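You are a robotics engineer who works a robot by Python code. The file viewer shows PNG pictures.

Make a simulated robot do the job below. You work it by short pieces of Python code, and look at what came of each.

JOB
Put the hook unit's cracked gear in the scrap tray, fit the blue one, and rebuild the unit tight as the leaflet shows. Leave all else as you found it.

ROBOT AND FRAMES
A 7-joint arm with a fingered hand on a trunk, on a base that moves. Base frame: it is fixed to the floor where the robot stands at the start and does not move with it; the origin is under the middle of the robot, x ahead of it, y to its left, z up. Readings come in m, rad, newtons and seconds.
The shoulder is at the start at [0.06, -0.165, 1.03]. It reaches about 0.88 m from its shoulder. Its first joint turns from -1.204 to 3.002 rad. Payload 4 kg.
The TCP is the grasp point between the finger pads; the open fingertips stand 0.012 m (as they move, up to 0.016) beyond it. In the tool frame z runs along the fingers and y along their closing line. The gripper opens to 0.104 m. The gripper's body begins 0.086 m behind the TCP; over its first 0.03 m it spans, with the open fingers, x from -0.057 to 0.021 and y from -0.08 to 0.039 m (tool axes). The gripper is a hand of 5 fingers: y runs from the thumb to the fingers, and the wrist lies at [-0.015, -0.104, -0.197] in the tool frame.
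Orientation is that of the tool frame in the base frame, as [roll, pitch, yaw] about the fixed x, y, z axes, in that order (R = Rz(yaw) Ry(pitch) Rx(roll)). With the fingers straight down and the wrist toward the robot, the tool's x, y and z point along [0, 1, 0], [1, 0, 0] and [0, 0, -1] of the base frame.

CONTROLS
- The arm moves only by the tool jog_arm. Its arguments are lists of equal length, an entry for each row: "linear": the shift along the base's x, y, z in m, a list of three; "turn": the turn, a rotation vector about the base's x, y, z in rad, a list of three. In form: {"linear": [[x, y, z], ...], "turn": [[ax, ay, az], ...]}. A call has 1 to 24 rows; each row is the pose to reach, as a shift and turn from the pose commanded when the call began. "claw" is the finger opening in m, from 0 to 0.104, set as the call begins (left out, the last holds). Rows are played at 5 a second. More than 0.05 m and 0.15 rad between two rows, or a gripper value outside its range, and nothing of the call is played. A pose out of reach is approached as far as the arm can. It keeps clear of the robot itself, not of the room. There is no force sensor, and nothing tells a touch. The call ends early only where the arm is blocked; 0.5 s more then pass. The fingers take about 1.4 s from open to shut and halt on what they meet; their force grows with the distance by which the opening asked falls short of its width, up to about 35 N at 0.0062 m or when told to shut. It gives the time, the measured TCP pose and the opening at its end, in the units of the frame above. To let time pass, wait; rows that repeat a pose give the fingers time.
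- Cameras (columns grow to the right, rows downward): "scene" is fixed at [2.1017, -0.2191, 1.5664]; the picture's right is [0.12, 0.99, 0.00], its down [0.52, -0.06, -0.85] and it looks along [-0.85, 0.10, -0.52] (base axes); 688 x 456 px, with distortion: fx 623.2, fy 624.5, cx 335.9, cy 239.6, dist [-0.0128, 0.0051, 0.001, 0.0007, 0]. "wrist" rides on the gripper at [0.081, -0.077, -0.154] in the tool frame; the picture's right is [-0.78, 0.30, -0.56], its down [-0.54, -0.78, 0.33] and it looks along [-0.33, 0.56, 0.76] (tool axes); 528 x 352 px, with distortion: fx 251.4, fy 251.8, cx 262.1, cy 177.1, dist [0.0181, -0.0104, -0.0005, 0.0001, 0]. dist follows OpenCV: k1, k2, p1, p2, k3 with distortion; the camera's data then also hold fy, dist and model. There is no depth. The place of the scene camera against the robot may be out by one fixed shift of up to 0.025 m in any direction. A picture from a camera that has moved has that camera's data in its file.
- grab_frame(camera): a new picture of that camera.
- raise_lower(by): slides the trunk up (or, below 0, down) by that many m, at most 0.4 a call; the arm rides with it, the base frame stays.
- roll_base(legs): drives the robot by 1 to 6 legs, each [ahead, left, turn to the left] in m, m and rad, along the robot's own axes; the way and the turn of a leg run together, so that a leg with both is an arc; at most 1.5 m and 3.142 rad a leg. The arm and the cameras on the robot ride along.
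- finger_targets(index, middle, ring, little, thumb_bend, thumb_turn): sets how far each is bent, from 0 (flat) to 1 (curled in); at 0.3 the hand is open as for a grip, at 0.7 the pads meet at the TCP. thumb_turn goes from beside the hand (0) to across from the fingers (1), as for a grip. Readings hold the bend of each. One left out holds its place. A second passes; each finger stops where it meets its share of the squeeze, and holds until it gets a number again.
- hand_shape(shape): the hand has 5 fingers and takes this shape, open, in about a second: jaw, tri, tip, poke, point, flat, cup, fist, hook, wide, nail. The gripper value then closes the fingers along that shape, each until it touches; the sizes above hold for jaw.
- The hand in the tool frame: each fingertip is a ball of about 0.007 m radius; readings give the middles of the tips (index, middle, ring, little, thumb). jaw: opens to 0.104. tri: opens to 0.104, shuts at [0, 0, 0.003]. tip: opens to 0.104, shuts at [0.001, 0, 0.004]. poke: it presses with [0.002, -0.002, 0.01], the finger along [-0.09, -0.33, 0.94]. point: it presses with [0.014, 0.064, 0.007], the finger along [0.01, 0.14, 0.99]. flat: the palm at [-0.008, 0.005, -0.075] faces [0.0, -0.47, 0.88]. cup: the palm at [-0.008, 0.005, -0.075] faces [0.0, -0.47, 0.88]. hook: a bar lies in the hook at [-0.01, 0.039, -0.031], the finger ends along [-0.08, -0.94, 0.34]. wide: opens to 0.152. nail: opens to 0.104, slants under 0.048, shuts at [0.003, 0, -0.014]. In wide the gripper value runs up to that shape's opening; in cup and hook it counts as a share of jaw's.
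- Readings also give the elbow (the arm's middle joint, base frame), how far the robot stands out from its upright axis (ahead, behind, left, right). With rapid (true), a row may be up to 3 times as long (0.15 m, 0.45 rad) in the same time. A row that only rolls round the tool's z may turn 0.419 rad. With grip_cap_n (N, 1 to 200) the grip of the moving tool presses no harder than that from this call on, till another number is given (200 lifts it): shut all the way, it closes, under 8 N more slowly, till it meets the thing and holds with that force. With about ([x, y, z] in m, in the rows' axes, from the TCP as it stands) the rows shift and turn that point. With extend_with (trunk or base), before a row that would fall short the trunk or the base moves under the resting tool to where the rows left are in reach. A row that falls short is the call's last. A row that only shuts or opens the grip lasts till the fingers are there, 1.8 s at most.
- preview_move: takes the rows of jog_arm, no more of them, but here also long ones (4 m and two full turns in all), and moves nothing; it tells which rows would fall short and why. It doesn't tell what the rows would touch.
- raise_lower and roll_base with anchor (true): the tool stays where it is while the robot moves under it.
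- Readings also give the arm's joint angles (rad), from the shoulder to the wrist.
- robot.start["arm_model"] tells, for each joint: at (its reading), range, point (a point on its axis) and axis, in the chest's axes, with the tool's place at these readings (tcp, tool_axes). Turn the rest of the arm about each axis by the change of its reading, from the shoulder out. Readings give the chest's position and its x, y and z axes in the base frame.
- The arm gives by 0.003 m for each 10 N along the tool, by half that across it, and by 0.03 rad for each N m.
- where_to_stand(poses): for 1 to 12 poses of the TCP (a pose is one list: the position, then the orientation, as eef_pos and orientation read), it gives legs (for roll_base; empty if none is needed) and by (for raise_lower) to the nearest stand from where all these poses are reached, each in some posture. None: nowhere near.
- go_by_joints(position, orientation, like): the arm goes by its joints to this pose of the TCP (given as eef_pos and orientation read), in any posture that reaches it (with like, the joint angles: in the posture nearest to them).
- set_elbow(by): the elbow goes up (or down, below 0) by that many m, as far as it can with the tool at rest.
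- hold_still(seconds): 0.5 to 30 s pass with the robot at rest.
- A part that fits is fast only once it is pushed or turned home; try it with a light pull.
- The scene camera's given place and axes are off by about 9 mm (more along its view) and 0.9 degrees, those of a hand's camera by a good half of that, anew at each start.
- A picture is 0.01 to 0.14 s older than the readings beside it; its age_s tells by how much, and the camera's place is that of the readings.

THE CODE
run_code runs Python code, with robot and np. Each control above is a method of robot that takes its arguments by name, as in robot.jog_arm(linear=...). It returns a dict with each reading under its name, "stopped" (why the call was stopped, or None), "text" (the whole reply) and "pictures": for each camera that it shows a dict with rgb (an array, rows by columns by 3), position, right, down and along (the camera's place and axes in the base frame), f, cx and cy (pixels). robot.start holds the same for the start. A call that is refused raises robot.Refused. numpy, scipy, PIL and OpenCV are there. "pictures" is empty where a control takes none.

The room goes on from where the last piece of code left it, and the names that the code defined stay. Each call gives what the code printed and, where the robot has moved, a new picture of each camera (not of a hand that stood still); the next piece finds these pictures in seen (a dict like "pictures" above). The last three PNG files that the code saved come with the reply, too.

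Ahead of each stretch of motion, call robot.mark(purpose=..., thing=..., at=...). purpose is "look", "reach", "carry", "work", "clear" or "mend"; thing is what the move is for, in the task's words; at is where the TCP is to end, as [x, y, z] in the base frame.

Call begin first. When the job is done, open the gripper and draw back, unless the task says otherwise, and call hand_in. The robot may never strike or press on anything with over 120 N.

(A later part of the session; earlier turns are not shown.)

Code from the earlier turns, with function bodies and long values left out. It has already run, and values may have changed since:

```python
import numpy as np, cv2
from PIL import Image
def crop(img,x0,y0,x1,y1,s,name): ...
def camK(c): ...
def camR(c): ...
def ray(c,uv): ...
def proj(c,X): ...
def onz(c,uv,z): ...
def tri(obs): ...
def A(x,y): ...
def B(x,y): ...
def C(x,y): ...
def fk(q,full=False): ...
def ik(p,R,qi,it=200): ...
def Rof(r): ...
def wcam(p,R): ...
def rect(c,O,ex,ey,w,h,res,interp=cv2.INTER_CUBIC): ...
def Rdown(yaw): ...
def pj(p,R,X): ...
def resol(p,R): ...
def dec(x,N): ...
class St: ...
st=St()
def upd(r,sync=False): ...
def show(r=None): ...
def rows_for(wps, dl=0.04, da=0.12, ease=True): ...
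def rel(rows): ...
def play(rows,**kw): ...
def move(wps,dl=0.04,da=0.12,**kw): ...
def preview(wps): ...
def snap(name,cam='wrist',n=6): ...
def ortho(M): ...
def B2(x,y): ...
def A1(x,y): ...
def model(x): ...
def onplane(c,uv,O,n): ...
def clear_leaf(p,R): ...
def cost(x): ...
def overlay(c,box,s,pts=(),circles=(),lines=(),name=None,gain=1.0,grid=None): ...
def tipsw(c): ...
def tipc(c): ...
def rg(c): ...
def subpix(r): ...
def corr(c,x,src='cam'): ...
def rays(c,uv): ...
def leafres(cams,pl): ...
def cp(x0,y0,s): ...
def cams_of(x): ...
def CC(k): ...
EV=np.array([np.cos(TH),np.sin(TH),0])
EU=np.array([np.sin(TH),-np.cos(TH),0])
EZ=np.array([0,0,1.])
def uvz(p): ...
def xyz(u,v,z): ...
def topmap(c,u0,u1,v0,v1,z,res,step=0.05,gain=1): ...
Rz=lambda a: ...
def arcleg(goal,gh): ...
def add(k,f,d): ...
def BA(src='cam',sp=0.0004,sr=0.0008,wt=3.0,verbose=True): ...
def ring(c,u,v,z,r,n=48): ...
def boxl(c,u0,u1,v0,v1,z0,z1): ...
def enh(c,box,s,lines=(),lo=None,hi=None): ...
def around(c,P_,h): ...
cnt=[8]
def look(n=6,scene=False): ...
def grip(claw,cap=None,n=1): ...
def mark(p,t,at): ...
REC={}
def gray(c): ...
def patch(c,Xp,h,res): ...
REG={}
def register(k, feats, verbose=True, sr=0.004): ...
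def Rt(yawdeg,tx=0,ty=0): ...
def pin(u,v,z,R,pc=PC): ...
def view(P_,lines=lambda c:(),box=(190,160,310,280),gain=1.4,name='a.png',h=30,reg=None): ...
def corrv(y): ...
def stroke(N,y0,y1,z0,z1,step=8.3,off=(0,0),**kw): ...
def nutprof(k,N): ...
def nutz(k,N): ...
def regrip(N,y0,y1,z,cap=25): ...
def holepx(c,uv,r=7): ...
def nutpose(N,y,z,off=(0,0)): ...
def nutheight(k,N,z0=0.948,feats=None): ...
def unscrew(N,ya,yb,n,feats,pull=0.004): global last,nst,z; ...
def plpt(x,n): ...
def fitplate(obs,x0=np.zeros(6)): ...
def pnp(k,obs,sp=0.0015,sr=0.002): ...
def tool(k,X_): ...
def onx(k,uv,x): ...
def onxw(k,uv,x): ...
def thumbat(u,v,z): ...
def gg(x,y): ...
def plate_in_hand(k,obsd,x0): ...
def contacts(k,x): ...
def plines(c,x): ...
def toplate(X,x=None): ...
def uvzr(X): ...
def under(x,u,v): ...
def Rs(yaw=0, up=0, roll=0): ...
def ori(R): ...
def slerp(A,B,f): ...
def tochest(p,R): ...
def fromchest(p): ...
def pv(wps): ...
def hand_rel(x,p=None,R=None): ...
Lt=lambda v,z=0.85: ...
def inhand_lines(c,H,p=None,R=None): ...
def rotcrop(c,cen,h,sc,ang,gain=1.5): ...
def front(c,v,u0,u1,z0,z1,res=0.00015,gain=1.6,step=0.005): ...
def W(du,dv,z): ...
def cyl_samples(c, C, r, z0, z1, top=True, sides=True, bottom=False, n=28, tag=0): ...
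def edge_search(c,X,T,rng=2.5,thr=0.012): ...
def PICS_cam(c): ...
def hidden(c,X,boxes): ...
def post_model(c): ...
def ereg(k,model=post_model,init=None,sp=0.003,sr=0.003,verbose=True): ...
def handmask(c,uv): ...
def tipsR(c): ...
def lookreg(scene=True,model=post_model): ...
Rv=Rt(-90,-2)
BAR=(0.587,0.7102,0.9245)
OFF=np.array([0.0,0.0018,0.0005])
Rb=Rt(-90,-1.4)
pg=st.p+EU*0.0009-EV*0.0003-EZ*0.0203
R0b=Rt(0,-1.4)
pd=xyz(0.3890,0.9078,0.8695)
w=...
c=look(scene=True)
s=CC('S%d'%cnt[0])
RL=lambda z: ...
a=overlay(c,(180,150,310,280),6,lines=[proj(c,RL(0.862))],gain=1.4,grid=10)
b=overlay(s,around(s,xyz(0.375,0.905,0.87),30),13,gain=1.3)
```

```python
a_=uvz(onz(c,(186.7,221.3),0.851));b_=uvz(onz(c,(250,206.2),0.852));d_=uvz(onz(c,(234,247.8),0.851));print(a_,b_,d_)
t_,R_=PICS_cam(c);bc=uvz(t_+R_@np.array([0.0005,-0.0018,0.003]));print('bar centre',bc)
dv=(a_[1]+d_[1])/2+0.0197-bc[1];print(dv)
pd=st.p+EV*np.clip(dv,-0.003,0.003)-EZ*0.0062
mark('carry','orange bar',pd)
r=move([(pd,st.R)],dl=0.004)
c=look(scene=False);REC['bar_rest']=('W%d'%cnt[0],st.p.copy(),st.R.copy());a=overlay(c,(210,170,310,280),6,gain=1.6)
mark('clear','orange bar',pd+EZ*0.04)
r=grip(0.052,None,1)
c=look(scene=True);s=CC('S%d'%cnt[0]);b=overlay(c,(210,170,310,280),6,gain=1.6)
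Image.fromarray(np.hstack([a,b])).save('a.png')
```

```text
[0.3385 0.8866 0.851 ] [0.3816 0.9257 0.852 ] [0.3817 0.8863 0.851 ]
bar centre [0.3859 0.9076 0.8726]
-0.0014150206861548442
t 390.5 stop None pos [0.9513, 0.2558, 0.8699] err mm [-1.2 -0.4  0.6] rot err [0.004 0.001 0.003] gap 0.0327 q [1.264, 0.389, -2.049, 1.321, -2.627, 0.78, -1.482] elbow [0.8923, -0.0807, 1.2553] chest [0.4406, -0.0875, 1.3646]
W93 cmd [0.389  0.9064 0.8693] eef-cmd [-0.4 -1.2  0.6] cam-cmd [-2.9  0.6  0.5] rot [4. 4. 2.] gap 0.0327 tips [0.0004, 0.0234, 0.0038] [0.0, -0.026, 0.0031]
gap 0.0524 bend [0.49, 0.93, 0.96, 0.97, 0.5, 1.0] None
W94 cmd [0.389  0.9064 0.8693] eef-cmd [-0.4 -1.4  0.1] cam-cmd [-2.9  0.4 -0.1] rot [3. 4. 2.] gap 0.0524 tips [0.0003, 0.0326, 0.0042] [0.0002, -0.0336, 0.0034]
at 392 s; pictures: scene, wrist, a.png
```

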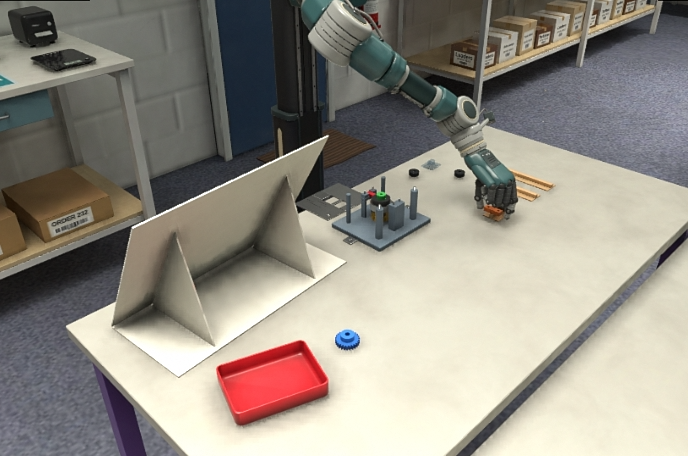

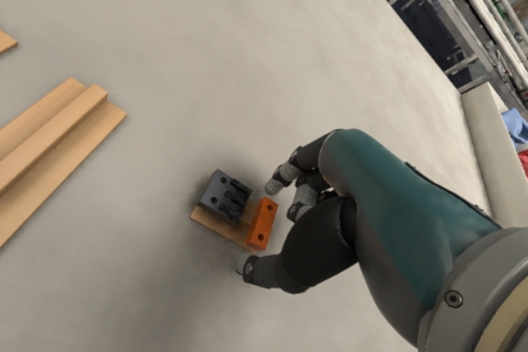

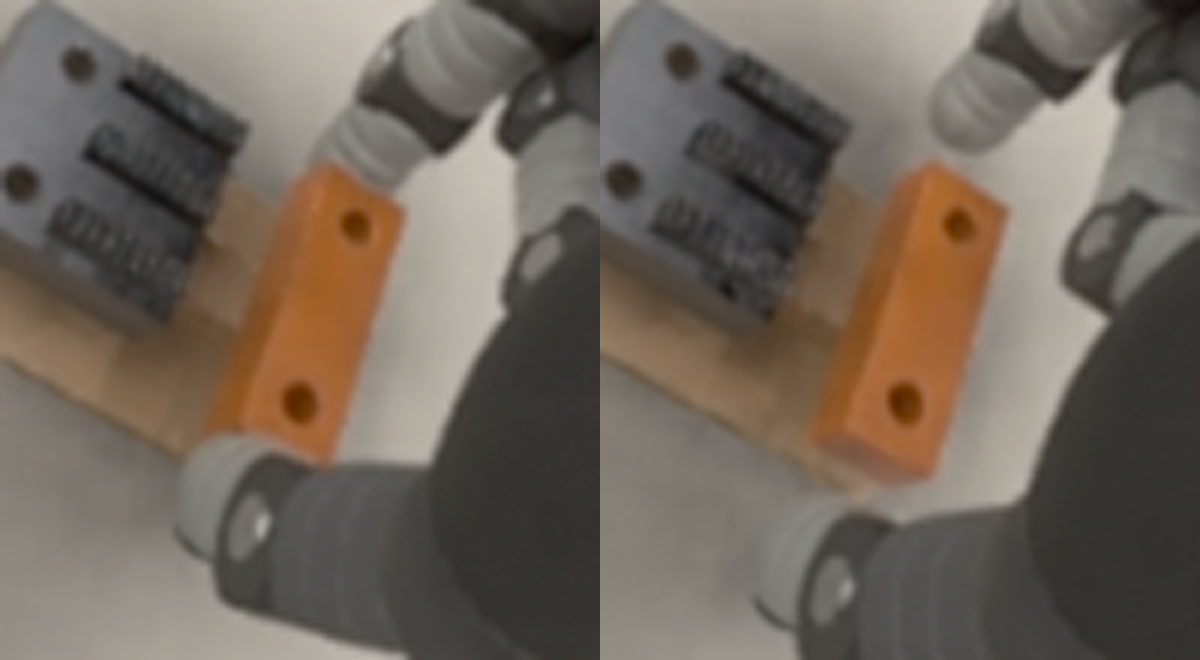

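```python
CUP=(0.587,0.7453,0.9055)
OFF=np.array([0.0008,0.0015,0.0002])
pg=pin(*(np.array(CUP)+OFF),Rb)
w=[(st.p+EZ*0.035,st.R),(xyz(0.46,0.85,0.965),Rt(-35,-1.4)),(xyz(0.577,0.753,0.98),Rt(-85,-1.4)),(pg+EZ*0.025,Rb)]
print(pv(w))
mark('reach','cup with bobbin case and bobbin',pg)
r=move(w,dl=0.04,da=0.14,claw=0.062)
c=lookreg()
print([uvz(t) for t in tipsR(c)[[0,4]]])
overlay(c,(100,110,350,340),4,pts=c['edges'][1],name='a.png',gain=1.4)
Image.fromarray(np.hstack([topmap(c,0.555,0.62,0.695,0.805,z,0.00015,0.01,1.8) for z in (0.918,0.911)])).save('b.png')
```

```text
every row is in reach
t 395.2 stop None pos [0.95, 0.0001, 0.9352] err mm [-0.9 -0.1  1.5] rot err [ 0.001 -0.002  0.003] gap 0.0611 q [1.225, 0.775, -1.848, 1.778, -2.231, 1.747, -0.405] elbow [0.9119, -0.2079, 1.2736] chest [0.4417, -0.0884, 1.3645]
W95 cmd [0.589  0.7465 0.9337] eef-cmd [-0.5 -0.8  1.5] cam-cmd [-0.6 -1.1 -0.6] rot [2. 1. 0.] gap 0.0611 tips [0.0003, 0.0383, 0.0032] [0.0004, -0.0391, 0.0026]
W95 n 184 med 0.25 tcp [0.5891 0.7456 0.9344] -cmd [ 0.1 -0.9  0.7] rot [ 3. 15. -2.]
[array([0.6274, 0.7458, 0.9316]), array([0.55  , 0.7461, 0.9315])]
at 395 s; pictures: scene, wrist, a.png, b.png
```

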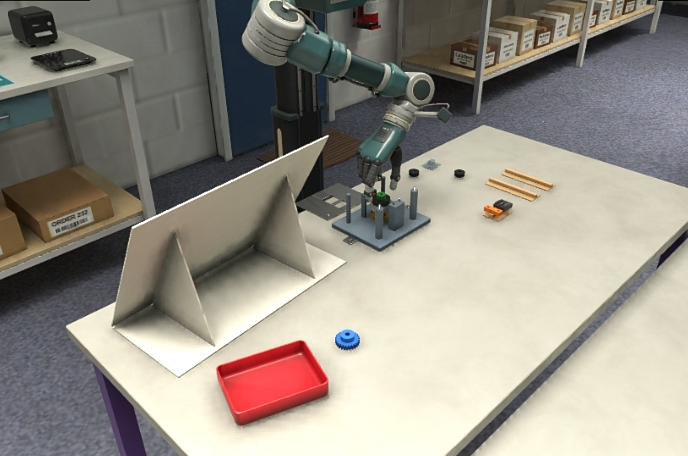

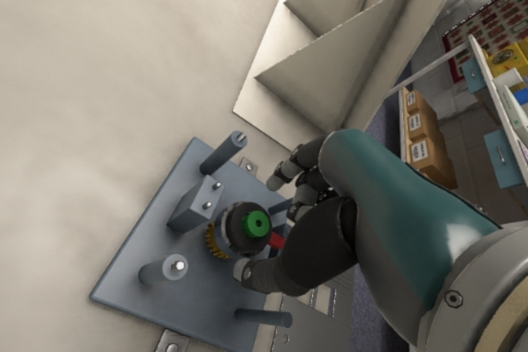

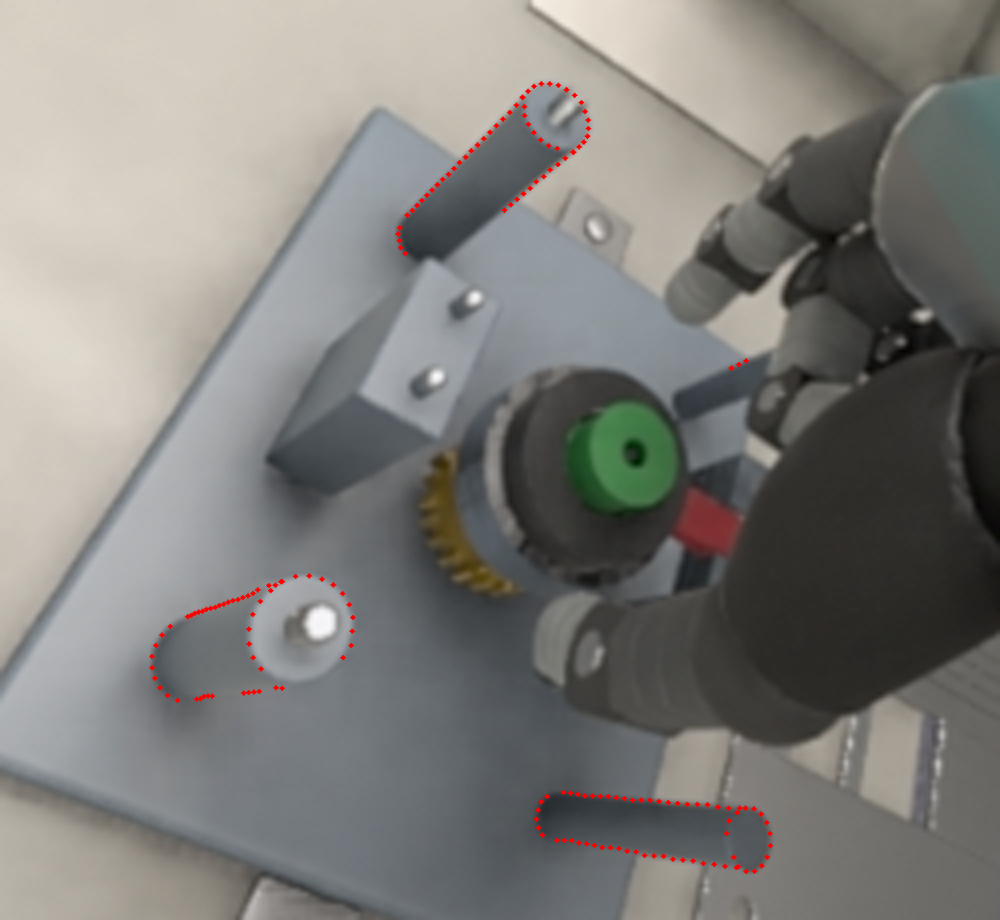

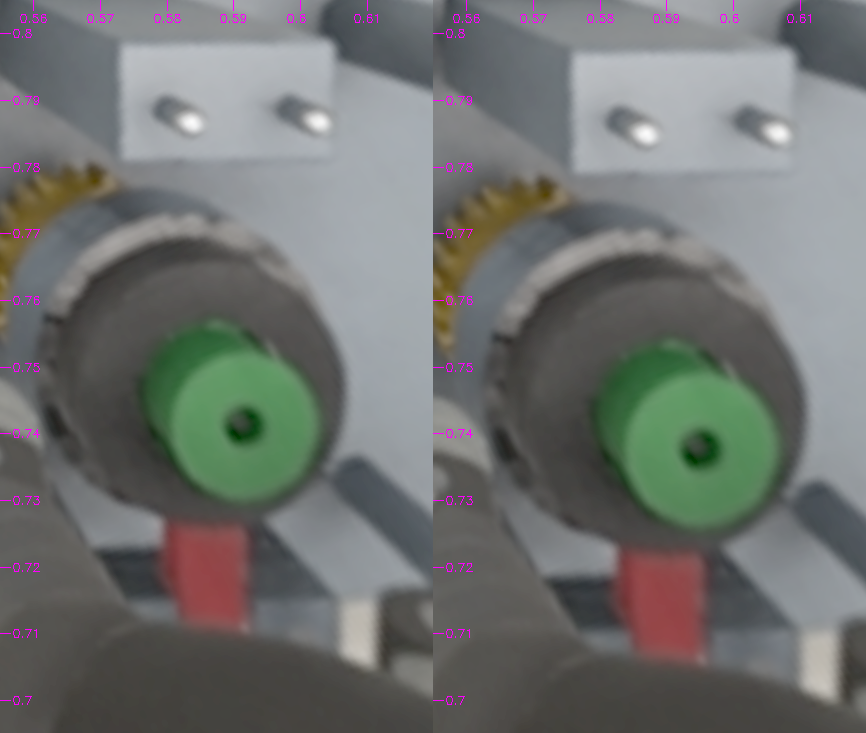

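```python
pg=st.p-EU*0.0012-EV*0.0006-EZ*0.0258
mark('reach','cup with bobbin case and bobbin',pg)
r=move([(pg,Rb)],dl=0.014)
r=grip(0.0,15,1)
c=lookreg();REC['cup_unit']=('W%d'%cnt[0],st.p.copy(),st.R.copy(),st.r['finger_gap'])
print([uvz(t) for t in tipsR(c)[[0,4]]])
a=overlay(c,(200,160,320,280),5,gain=1.8)
mark('carry','cup with bobbin case and bobbin',xyz(0.43,0.81,0.865))
r=move([(st.p+EZ*0.02,st.R)],dl=0.007)
c=lookreg();s=CC('S%d'%cnt[0])
b=overlay(c,(200,160,320,280),5,gain=1.8)
Image.fromarray(np.hstack([a,b])).save('a.png')
overlay(s,(350,170,410,230),12,name='b.png',gain=1.5)
```

```text
t 396.0 stop None pos [0.9476, -0.0003, 0.909] err mm [-2.1 -1.   1.1] rot err [ 0.002 -0.001  0.005] gap 0.0611 q [1.183, 0.745, -1.862, 1.723, -2.26, 1.703, -0.398] elbow [0.9112, -0.1998, 1.2609] chest [0.4415, -0.0884, 1.3645]
gap 0.0412 bend [0.54, 0.97, 0.99, 1.0, 0.54, 1.0] None
W96 cmd [0.5878 0.7459 0.9079] eef-cmd [-0.3 -2.3  1.3] cam-cmd [ 0.7 -2.7 -1.2] rot [0. 0. 3.] gap 0.0412 tips [-0.0009, 0.0276, 0.0039] [0.0005, -0.0289, 0.0032]
W96 n 191 med 0.27 tcp [0.5879 0.7443 0.9084] -cmd [ 0.1 -1.6  0.5] rot [ 7. 11.  3.]
[array([0.6156, 0.7435, 0.9049]), array([0.559 , 0.7448, 0.9048])]
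t 399.0 stop None pos [0.9491, 0.001, 0.9288] err mm [-0.6  0.3  0.9] rot err [0.003 0.    0.005] gap 0.0409 q [1.213, 0.766, -1.85, 1.766, -2.239, 1.738, -0.403] elbow [0.9111, -0.2062, 1.2691] chest [0.4416, -0.0885, 1.3645]
W97 cmd [0.5878 0.7459 0.9279] eef-cmd [-0.6 -0.3  0.9] cam-cmd [ 0.4 -1.  -1.3] rot [2. 2. 4.] gap 0.0409 tips [-0.0011, 0.0273, 0.0036] [0.0005, -0.0289, 0.0032]
W97 n 189 med 0.27 tcp [0.5878 0.7449 0.928 ] -cmd [-0.  -1.   0.1] rot [ 3. 15.  1.]
at 399 s; pictures: scene, wrist, a.png, b.png
```

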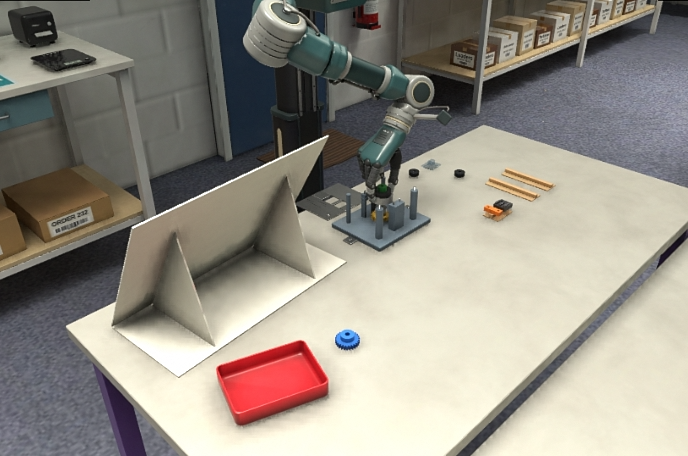

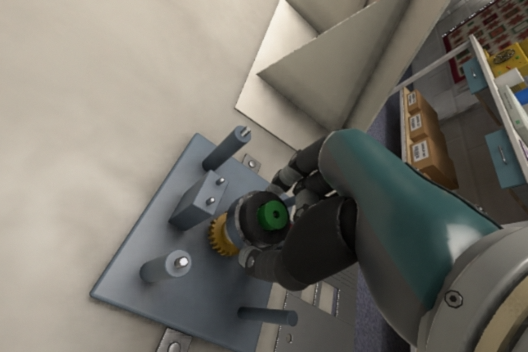

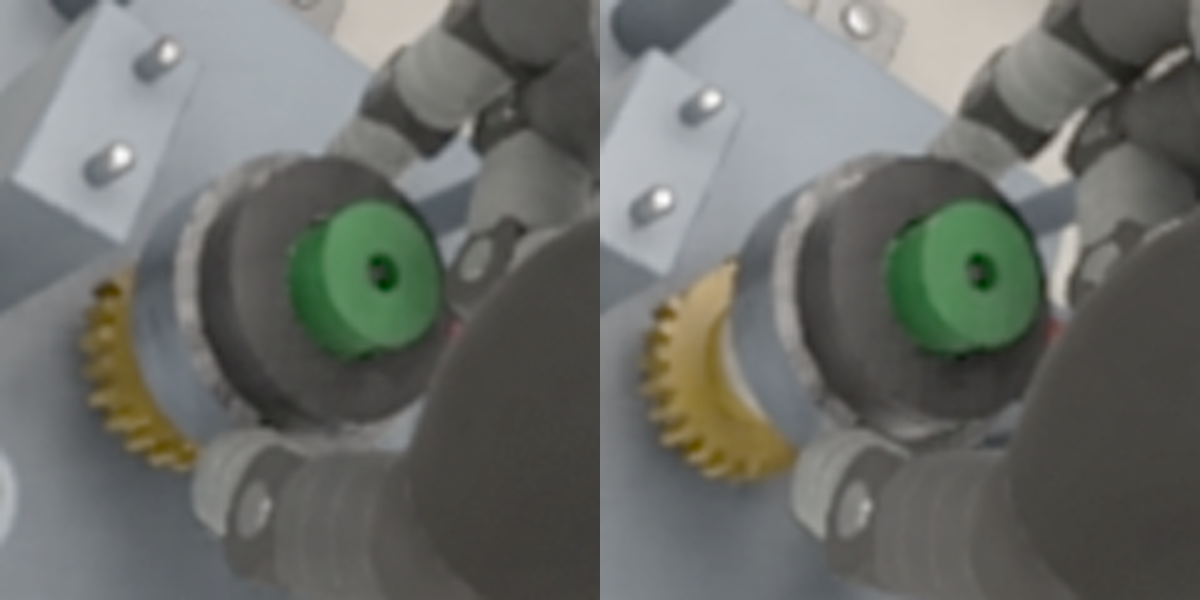

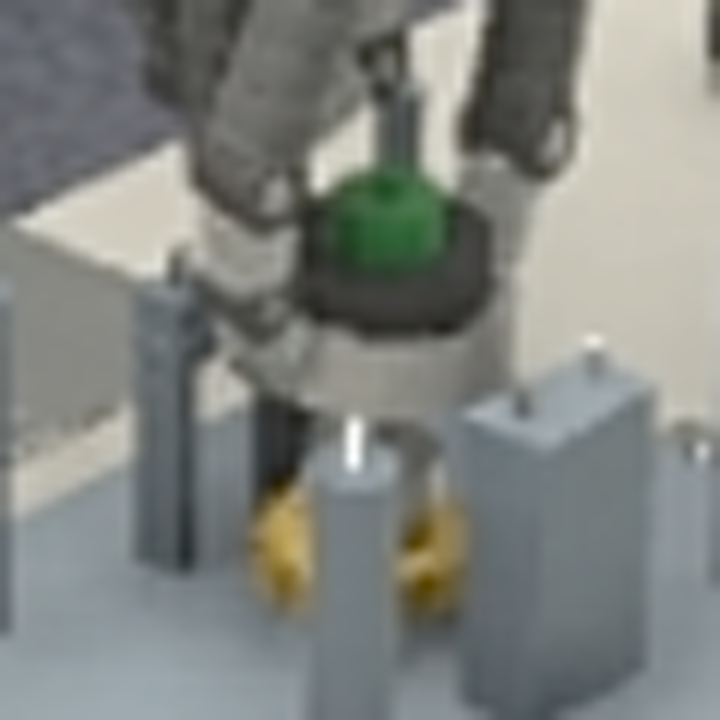

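```python
pd=xyz(0.43,0.805,0.8650)
w=[(st.p+EZ*0.04,Rb),(xyz(0.55,0.76,0.982),Rb),(xyz(0.455,0.797,0.975),Rb),(xyz(0.432,0.804,0.93),Rb),(pd+EZ*0.015,Rb),(pd+EZ*0.003,Rb)]
print(pv(w))
mark('carry','cup with bobbin case and bobbin',pd)
r=move(w,dl=0.028)
c=look(scene=True);s=CC('S%d'%cnt[0])
a=overlay(c,(200,160,320,280),6,gain=1.8)
b=overlay(s,around(s,pd,30),12,gain=1.3,lines=[ring(s,0.4293,0.805,0.85,0.0235)])
Image.fromarray(np.hstack([a,b])).save('a.png')
```

```text
every row is in reach
t 401.9 stop None pos [0.8964, 0.1611, 0.8681] err mm [-1.9 -0.1  0.1] rot err [0.001 0.001 0.005] gap 0.0405 q [1.208, 0.215, -1.967, 1.239, -2.049, 1.648, -0.351] elbow [0.8623, -0.0343, 1.2335] chest [0.4415, -0.0869, 1.3622]
W98 cmd [0.43  0.805 0.868] eef-cmd [-1.1 -1.6  0.1] cam-cmd [-3.7 -2.4  0.6] rot [0. 1. 2.] gap 0.0405 tips [-0.0011, 0.0273, 0.0036] [-0.002, -0.0291, 0.0031]
at 402 s; pictures: scene, wrist, a.png
```

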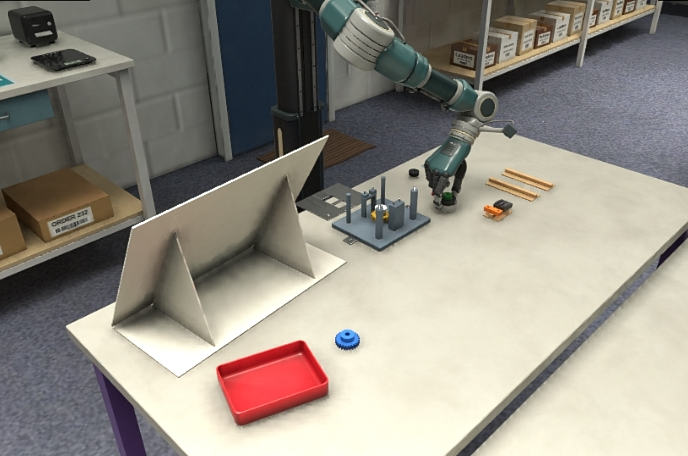

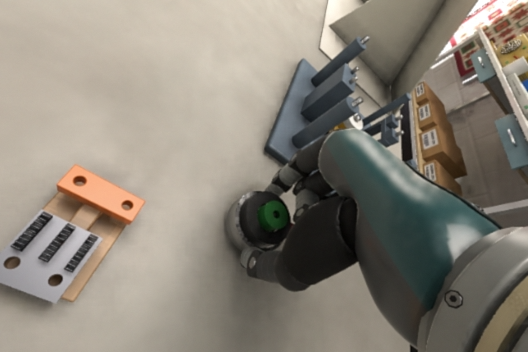

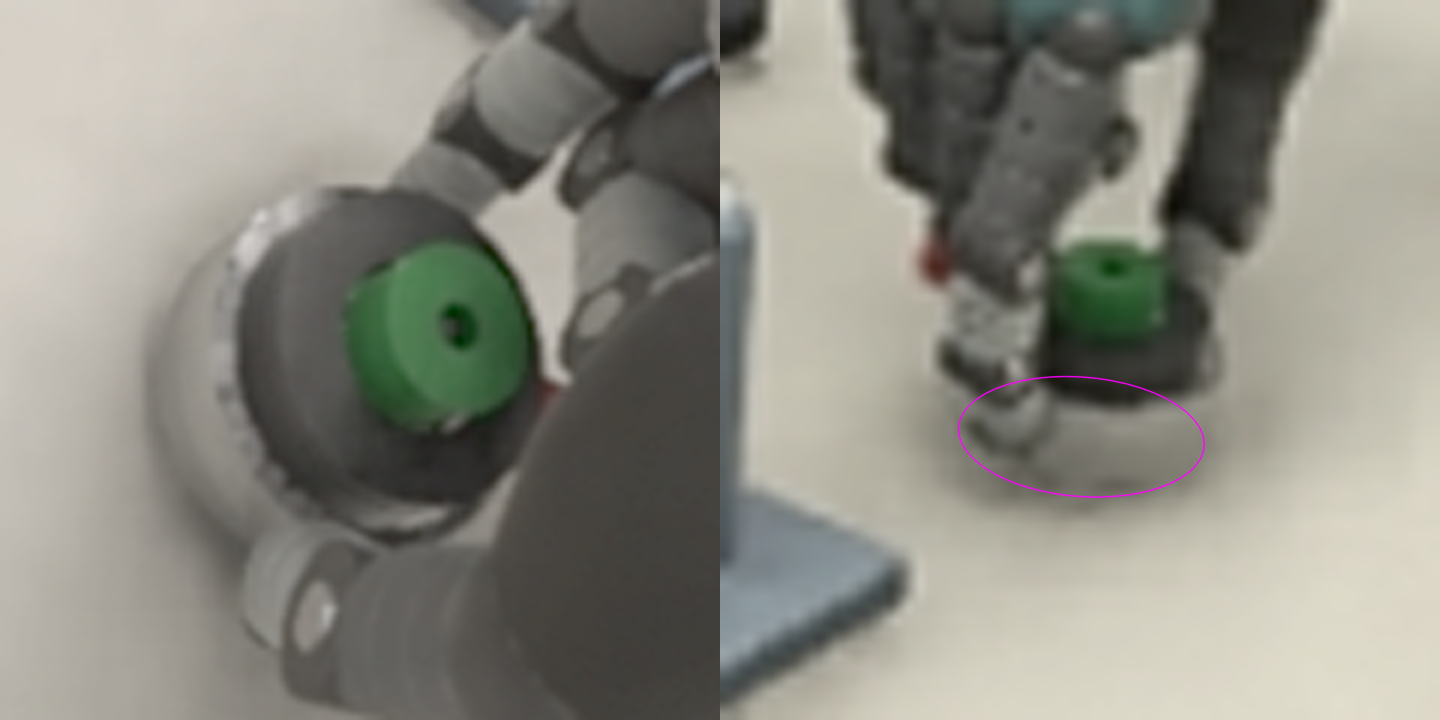

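```python
mark('carry','cup with bobbin case and bobbin',pd)
r=move([(pd,Rb)],dl=0.004)
c=look(scene=False);REC['cup_rest']=('W%d'%cnt[0],st.p.copy(),st.R.copy());a=overlay(c,(210,170,310,280),6,gain=1.6)
mark('clear','cup with bobbin case and bobbin',pd+EZ*0.05)
r=grip(0.060,None,1)
c=look(scene=True);s=CC('S%d'%cnt[0]);b=overlay(c,(210,170,310,280),6,gain=1.6)
Image.fromarray(np.hstack([a,b])).save('a.png')
s=snap('S100b','scene',12);s=CC('S100b')
overlay(s,(350,172,422,244),15,name='b.png',gain=1.5,grid=10)
```

```text
t 402.3 stop None pos [0.897, 0.1621, 0.866] err mm [-1.3  0.9  1. ] rot err [0.003 0.    0.005] gap 0.0405 q [1.203, 0.213, -1.97, 1.229, -2.051, 1.641, -0.353] elbow [0.862, -0.0286, 1.235] chest [0.4415, -0.0869, 1.3622]
W99 cmd [0.43  0.805 0.865] eef-cmd [-1.5 -0.5  1. ] cam-cmd [-1.8 -0.1  0.5] rot [ 0. -0.  4.] gap 0.0405 tips [-0.0011, 0.0273, 0.0036] [-0.002, -0.0291, 0.0031]
gap 0.0599 bend [0.47, 0.93, 0.95, 0.97, 0.47, 1.0] None
W100 cmd [0.43  0.805 0.865] eef-cmd [-1.9 -0.   1. ] cam-cmd [-1.8 -1.3  1.1] rot [0. 1. 3.] gap 0.0599 tips [-0.0006, 0.0368, 0.0046] [0.0005, -0.0379, 0.0031]
at 404 s; pictures: scene, wrist, a.png, b.png
```

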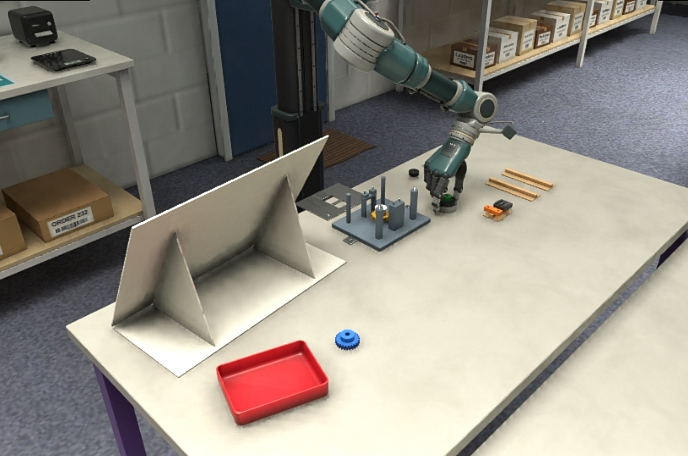

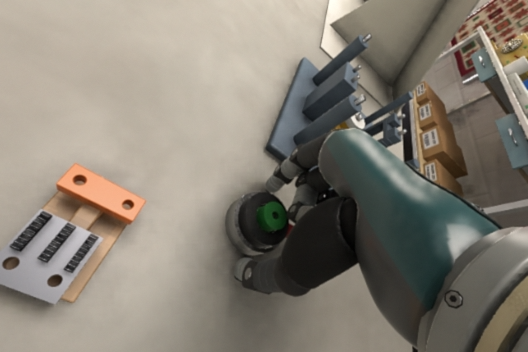

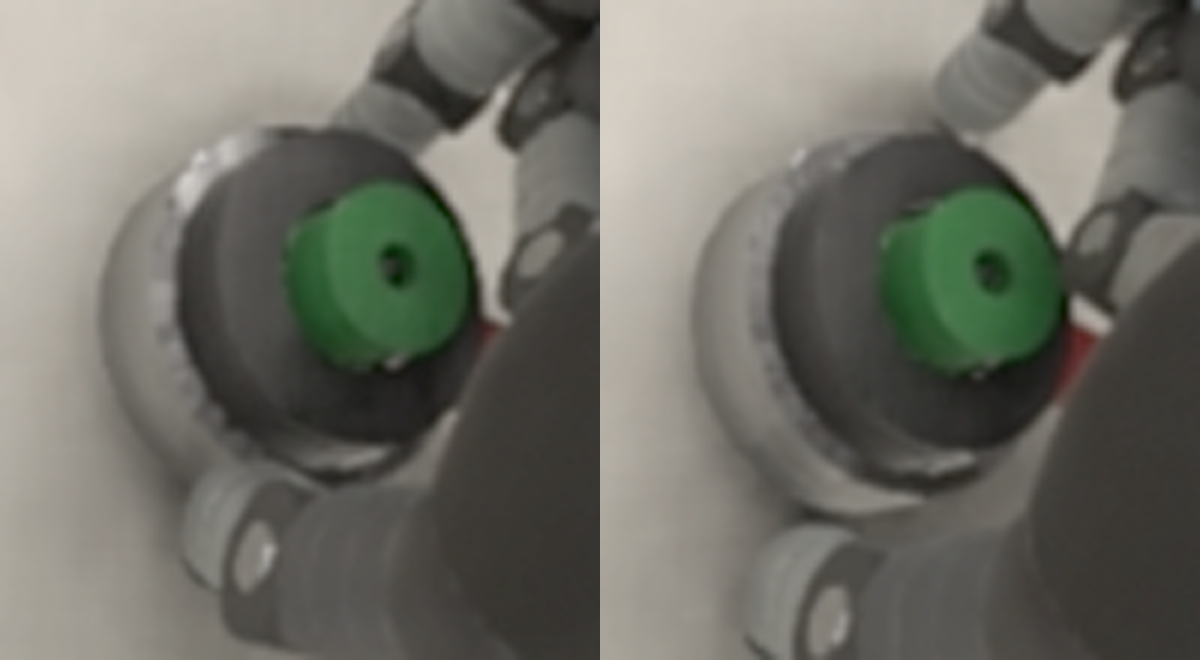

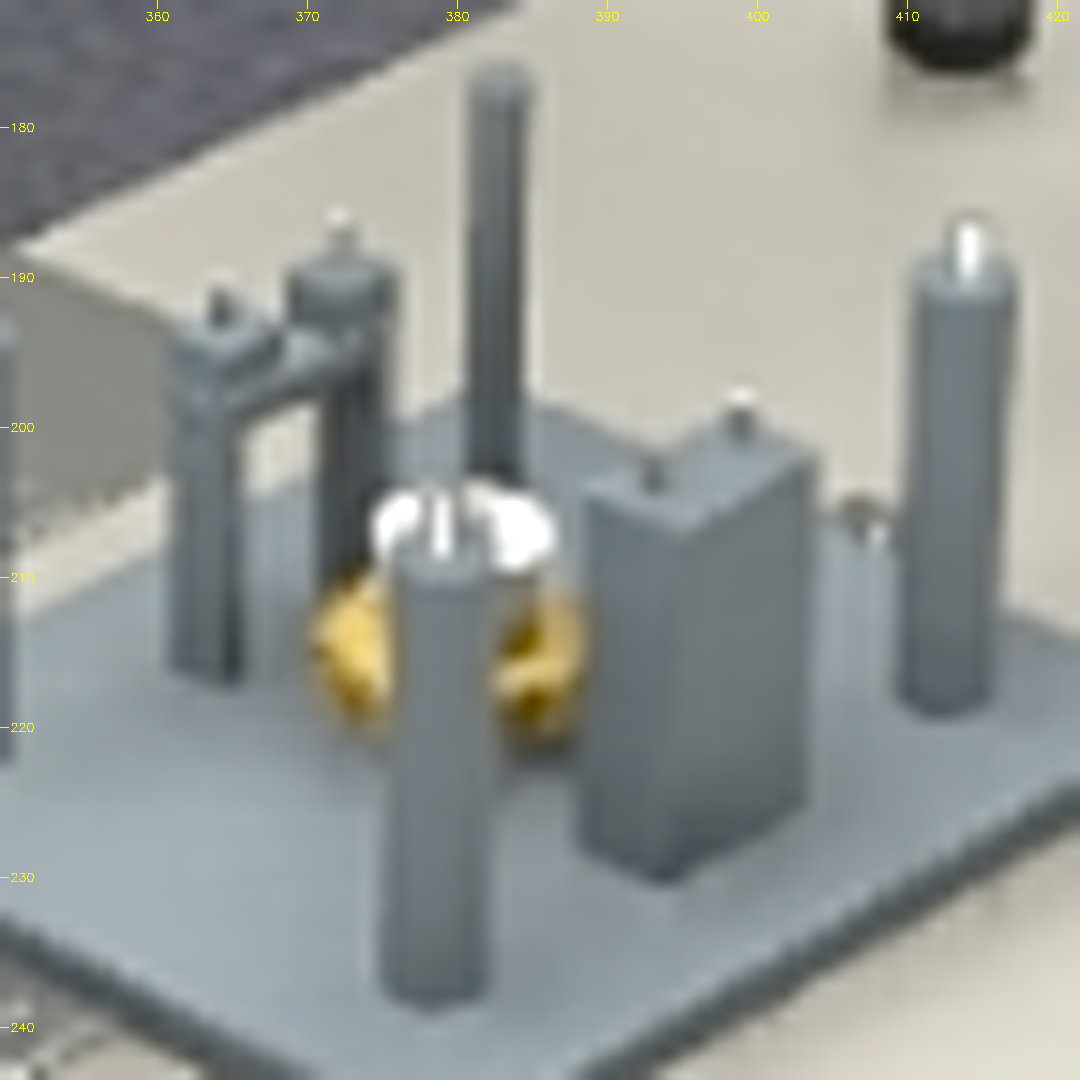

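```python
Rsp=Rt(-90,-1.4,-12)
print(uvz(Rsp[:,2]),uvz(Rsp[:,0]))
SP=(0.587,0.7453,0.8897)
pg=pin(*(np.array(SP)+[0.0003,0.0012,-0.0003]),Rsp)
w=[(st.p+EZ*0.05,st.R),(xyz(0.46,0.79,0.975),Rt(-90,-1.4,-5)),(xyz(0.575,0.75,0.98),Rsp),(pg+EZ*0.028,Rsp)]
print(pv(w+[(pg,Rsp)]))
for yaw in(-45,-60,-75):
    R_=Rt(yaw,-1.4,-12);print(yaw,pv(w+[(pg,Rsp),(xyz(0.575,0.75,0.98),Rsp),(xyz(0.3,0.8,0.96),R_),(xyz(0.244,0.82,0.869),R_)]))
```

```text
[ 0.0244 -0.2078 -0.9779] [-0.      0.9781 -0.2079]
every row is in reach
-45 every row is in reach
-60 every row is in reach
-75 would fall short: row 8 (row 8: joint 2 at its end (1 is at the shoulder); short by 0.014 m and 0.0 rad; the last pose is in reach with the trunk move
at 404 s; pictures: scene, wrist
```

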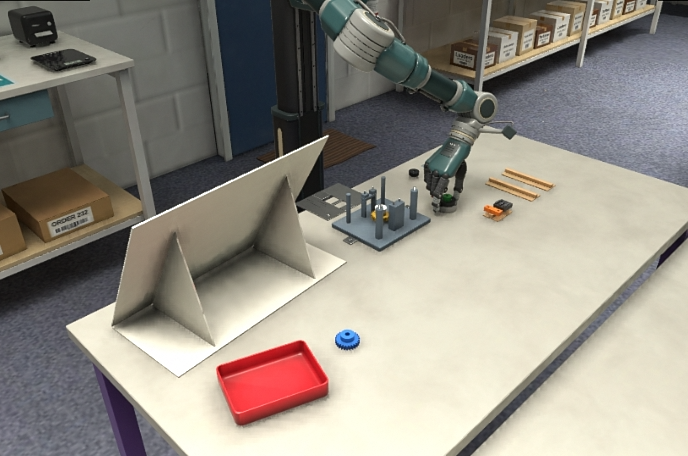

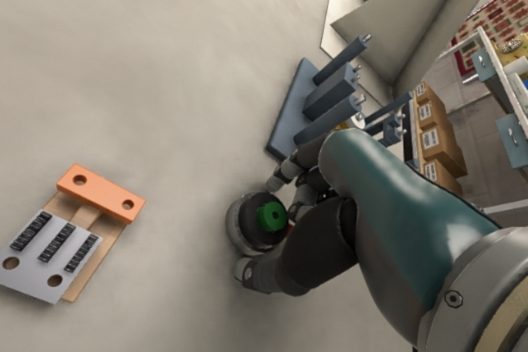

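```python
mark('reach','white spacer ring',pg)
r=move([(st.p+EZ*0.04,st.R)],dl=0.04)
r=move([(xyz(0.445,0.797,0.97),Rt(-90,-1.4,-5)),(xyz(0.50,0.775,0.985),Rt(-90,-1.4,-9)),(xyz(0.58,0.75,0.975),Rsp),(pg+EZ*0.028,Rsp)],dl=0.04,claw=0.038)
c=lookreg()
print([uvz(t) for t in tipsR(c)[[0,4]]])
overlay(c,(100,110,350,340),4,pts=c['edges'][1],name='a.png',gain=1.4)
Image.fromarray(np.hstack([topmap(c,0.555,0.62,0.705,0.785,z,0.00015,0.01,1.3) for z in (0.893,0.878)])).save('b.png')
```

```text
t 404.7 stop None pos [0.8955, 0.1585, 0.9051] err mm [-2.8 -2.7  0.1] rot err [0.003 0.    0.005] gap 0.0597 q [1.271, 0.262, -1.946, 1.353, -2.019, 1.709, -0.326] elbow [0.8759, -0.0373, 1.2564] chest [0.4398, -0.0874, 1.361]
t 406.8 stop None pos [0.9499, -0.0002, 0.9201] err mm [-1.  -1.  -0.3] rot err [0.    0.001 0.003] gap 0.0358 q [1.356, 0.651, -2.037, 1.595, -1.962, 1.667, -0.55] elbow [0.9178, -0.1614, 1.2942] chest [0.4402, -0.0887, 1.3627]
W101 cmd [0.5885 0.7468 0.9204] eef-cmd [ 0.2 -1.4 -0.3] cam-cmd [-1.7 -2.4 -0.4] rot [-3.  1.  1.] gap 0.0358 tips [0.0, 0.026, 0.004] [0.0001, -0.0275, 0.0029]
W101 n 189 med 0.31 tcp [0.5867 0.7459 0.919 ] -cmd [-1.8 -0.9 -1.4] rot [ 3.  9. -0.]
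[array([0.6128, 0.7452, 0.9155]), array([0.5593, 0.7453, 0.9158])]
at 407 s; pictures: scene, wrist, a.png, b.png
```

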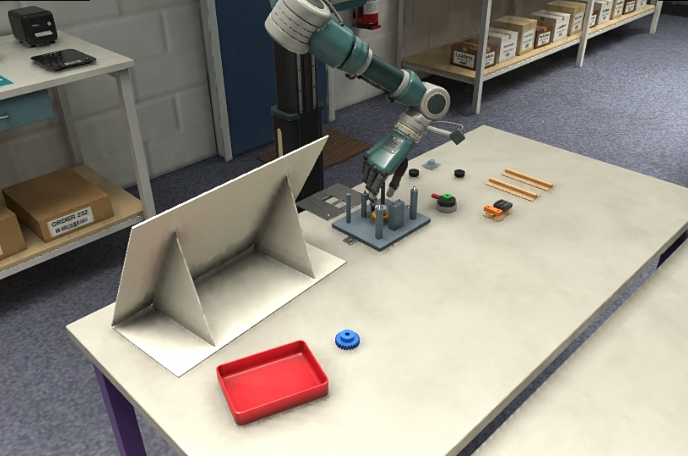

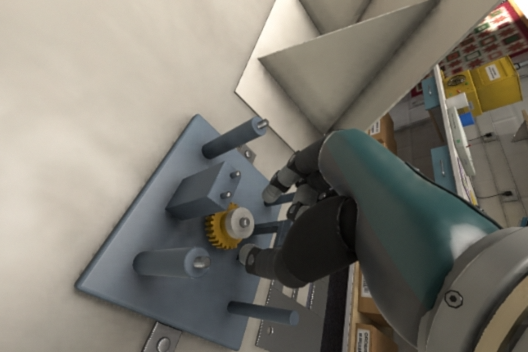

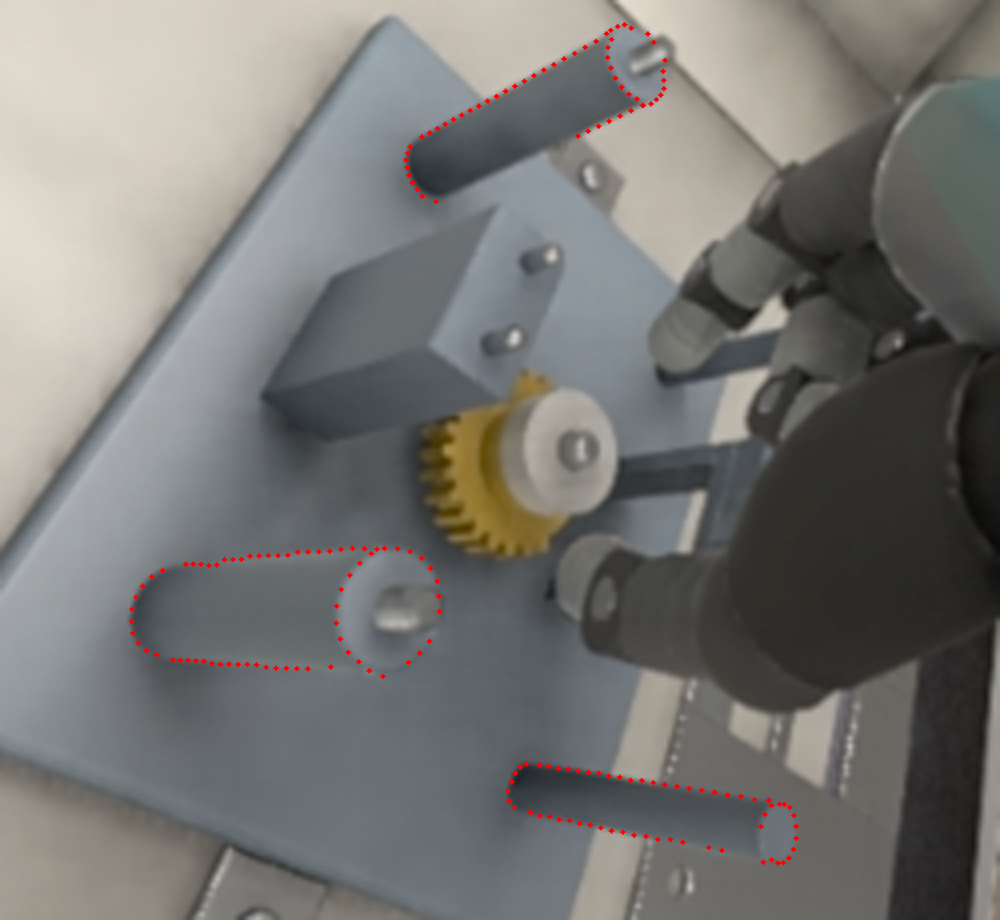

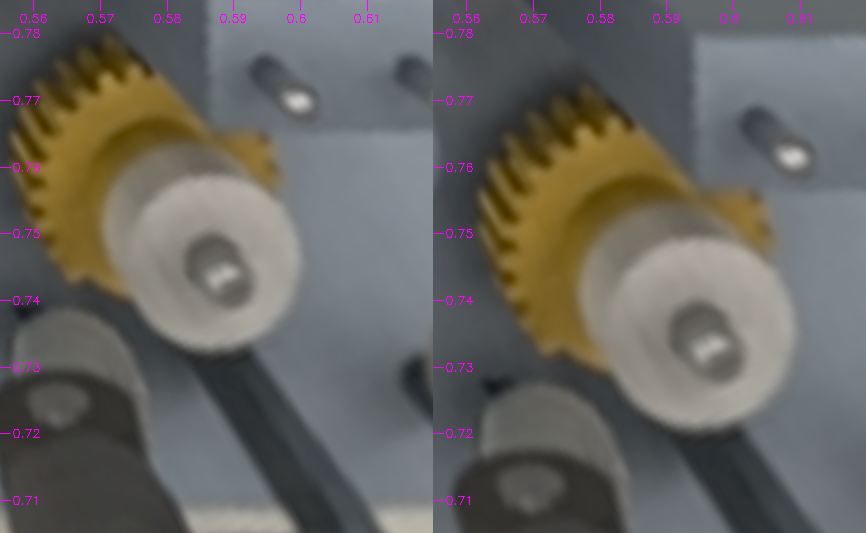

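```python
pg=st.p+EU*0.0012-EZ*0.0262
mark('reach','white spacer ring',pg)
r=move([(pg,Rsp)],dl=0.014)
c=lookreg(False);print([uvz(t) for t in tipsR(c)[[0,4]]]);a0=overlay(c,(210,170,310,280),5,gain=1.4)
r=grip(0.0,10,1)
c=lookreg();REC['sp_unit']=('W%d'%cnt[0],st.p.copy(),st.R.copy(),st.r['finger_gap'])
print([uvz(t) for t in tipsR(c)[[0,4]]])
a=overlay(c,(210,170,310,280),5,gain=1.4)
mark('carry','white spacer ring',xyz(0.244,0.82,0.869))
r=move([(st.p+EZ*0.02,st.R)],dl=0.007)
c=lookreg();s=CC('S%d'%cnt[0])
b=overlay(c,(210,170,310,280),5,gain=1.4)
Image.fromarray(np.hstack([a0,a,b])).save('a.png')
overlay(s,(350,170,410,230),12,name='b.png',gain=1.5)
```

```text
t 407.5 stop None pos [0.9504, -0.0003, 0.8933] err mm [-1.2 -0.1 -0.9] rot err [0.    0.001 0.003] gap 0.0358 q [1.307, 0.623, -2.047, 1.529, -1.984, 1.623, -0.555] elbow [0.9169, -0.1502, 1.28] chest [0.4403, -0.0884, 1.3626]
W102 cmd [0.5897 0.7468 0.8942] eef-cmd [-0.6 -1.  -0.9] cam-cmd [-1.8 -1.8 -1.3] rot [-2. -0. -0.] gap 0.0358 tips [0.0, 0.026, 0.004] [0.0001, -0.0275, 0.0029]
W102 n 187 med 0.31 tcp [0.5885 0.7463 0.8926] -cmd [-1.2 -0.5 -1.6] rot [6. 5. 1.]
[array([0.6146, 0.7457, 0.8891]), array([0.561 , 0.7457, 0.8892])]
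gap 0.0206 bend [0.62, 0.97, 0.99, 1.0, 0.61, 1.0] None
W103 cmd [0.5897 0.7468 0.8942] eef-cmd [-0.4 -1.2 -0.6] cam-cmd [-1.6 -2.  -1. ] rot [-1. -0. -0.] gap 0.0206 tips [-0.0004, 0.0161, 0.0031] [0.0008, -0.0182, 0.003]
W103 n 183 med 0.3 tcp [0.5885 0.7464 0.893 ] -cmd [-1.2 -0.5 -1.2] rot [ 8.  7. -0.]
[array([0.6047, 0.7454, 0.8903]), array([0.5704, 0.7465, 0.8896])]
t 410.2 stop None pos [0.9511, 0.0008, 0.9145] err mm [-0.5  1.   0.3] rot err [0.    0.001 0.003] gap 0.0204 q [1.347, 0.651, -2.037, 1.585, -1.969, 1.66, -0.553] elbow [0.9158, -0.1614, 1.2902] chest [0.4402, -0.0886, 1.3626]
W104 cmd [0.5897 0.7468 0.9142] eef-cmd [-1.1  0.2  0.3] cam-cmd [-0.5 -2.2  0.2] rot [-1.  1.  1.] gap 0.0204 tips [-0.0004, 0.0161, 0.0031] [0.0008, -0.0182, 0.003]
W104 n 193 med 0.35 tcp [0.5888 0.7461 0.9148] -cmd [-0.9 -0.8  0.5] rot [7. 9. 0.]
at 410 s; pictures: scene, wrist, a.png, b.png
```

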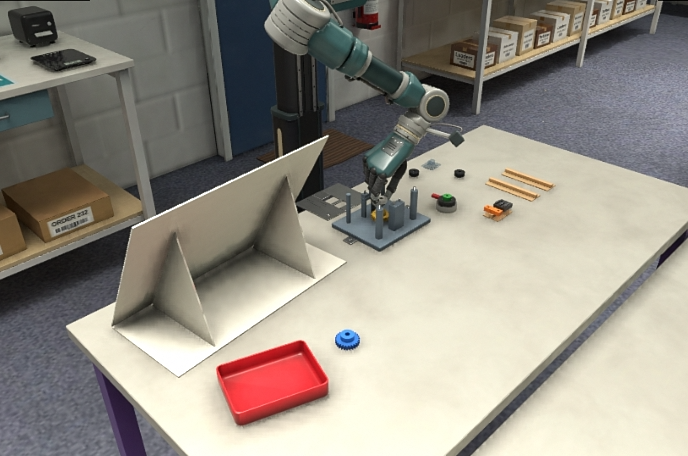

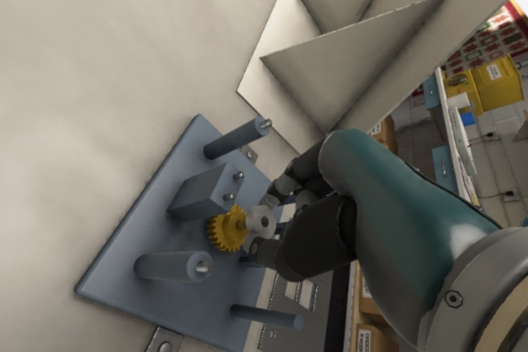

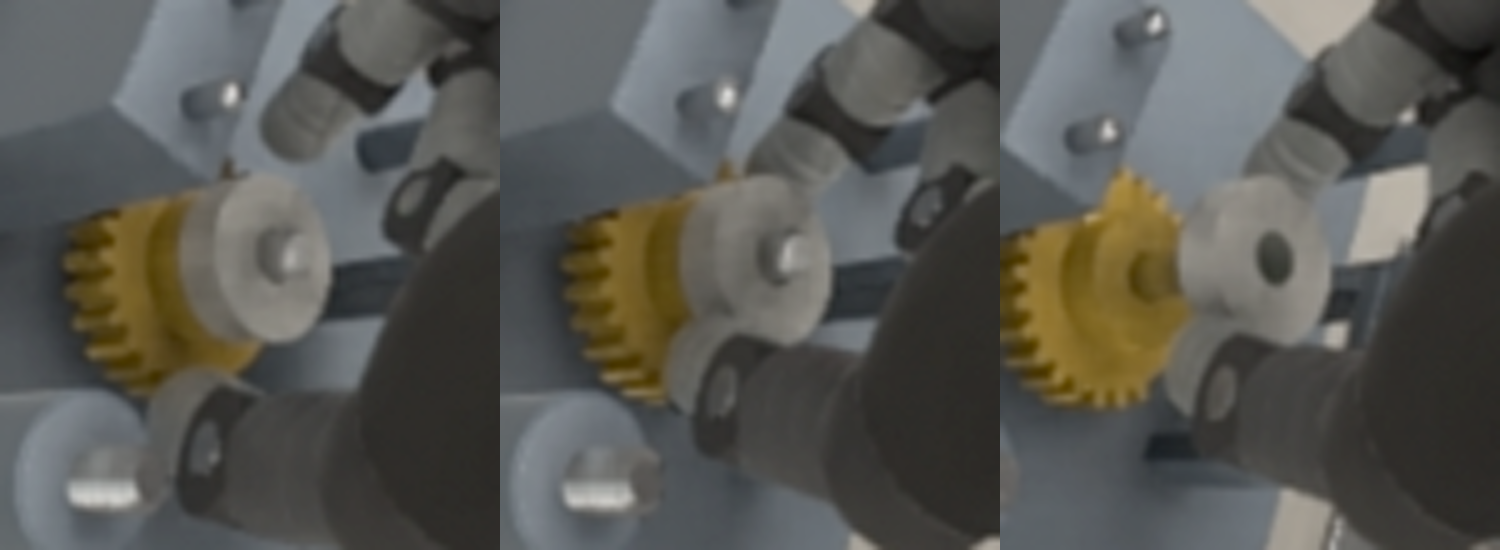

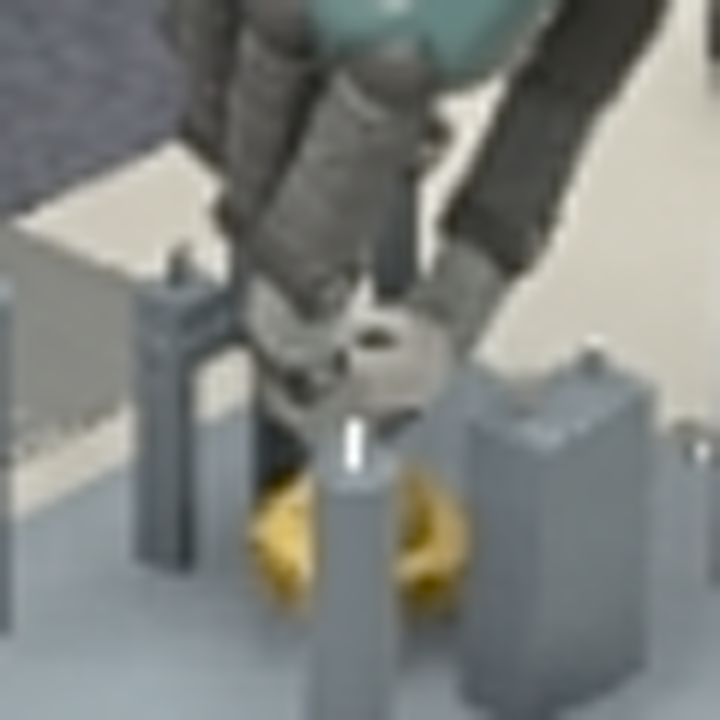

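```python
Rr_=Rt(-58,-1.4,-12)
SPT=Rsp.T@(xyz(0.587,0.7455,0.8893)-REG['W103']['tcpr']);print(SPT)
pd=xyz(0.244+0.0015,0.82,0.862+0.0038)-Rr_@SPT
w=[(st.p+EZ*0.045,st.R),(xyz(0.55,0.75,0.982),Rsp),(xyz(0.40,0.785,0.975),Rt(-72,-1.4,-12)),(xyz(0.26,0.818,0.92),Rr_),(pd+EZ*0.008,Rr_)]
print(pv(w+[(pd,Rr_)]))
mark('carry','white spacer ring',pd)
r=move(w,dl=0.04)
c=look(scene=True);s=CC('S%d'%cnt[0])
RL2=lambda z:[xyz(0.239,0.80,z),xyz(0.249,0.80,z),xyz(0.249,0.93,z),xyz(0.239,0.93,z),xyz(0.239,0.80,z)]
a=overlay(c,(150,140,310,300),5,lines=[proj(c,RL2(0.862))],gain=1.4,grid=10)
b=overlay(s,around(s,xyz(0.244,0.83,0.87),25),16,gain=1.3,lines=[proj(s,RL2(0.862))])
Image.fromarray(np.hstack([a,b])).save('a.png')
```

```text
[-0.0001 -0.0016  0.0038]
every row is in reach
t 414.0 stop None pos [0.7991, 0.3157, 0.8764] err mm [ 1.6  0.  -1.1] rot err [ 0.005 -0.002  0.002] gap 0.0207 q [1.059, -0.291, -1.784, 0.66, -2.339, 1.669, -1.056] elbow [0.7292, 0.0813, 1.2006] chest [0.4378, -0.0866, 1.3642]
W105 cmd [0.2463 0.8215 0.8775] eef-cmd [ 1.   1.3 -1.1] cam-cmd [-0.7 -0.2 -1.3] rot [3. 3. 0.] gap 0.0207 tips [-0.0004, 0.0161, 0.0031] [0.0008, -0.0182, 0.003]
at 414 s; pictures: scene, wrist, a.png
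```

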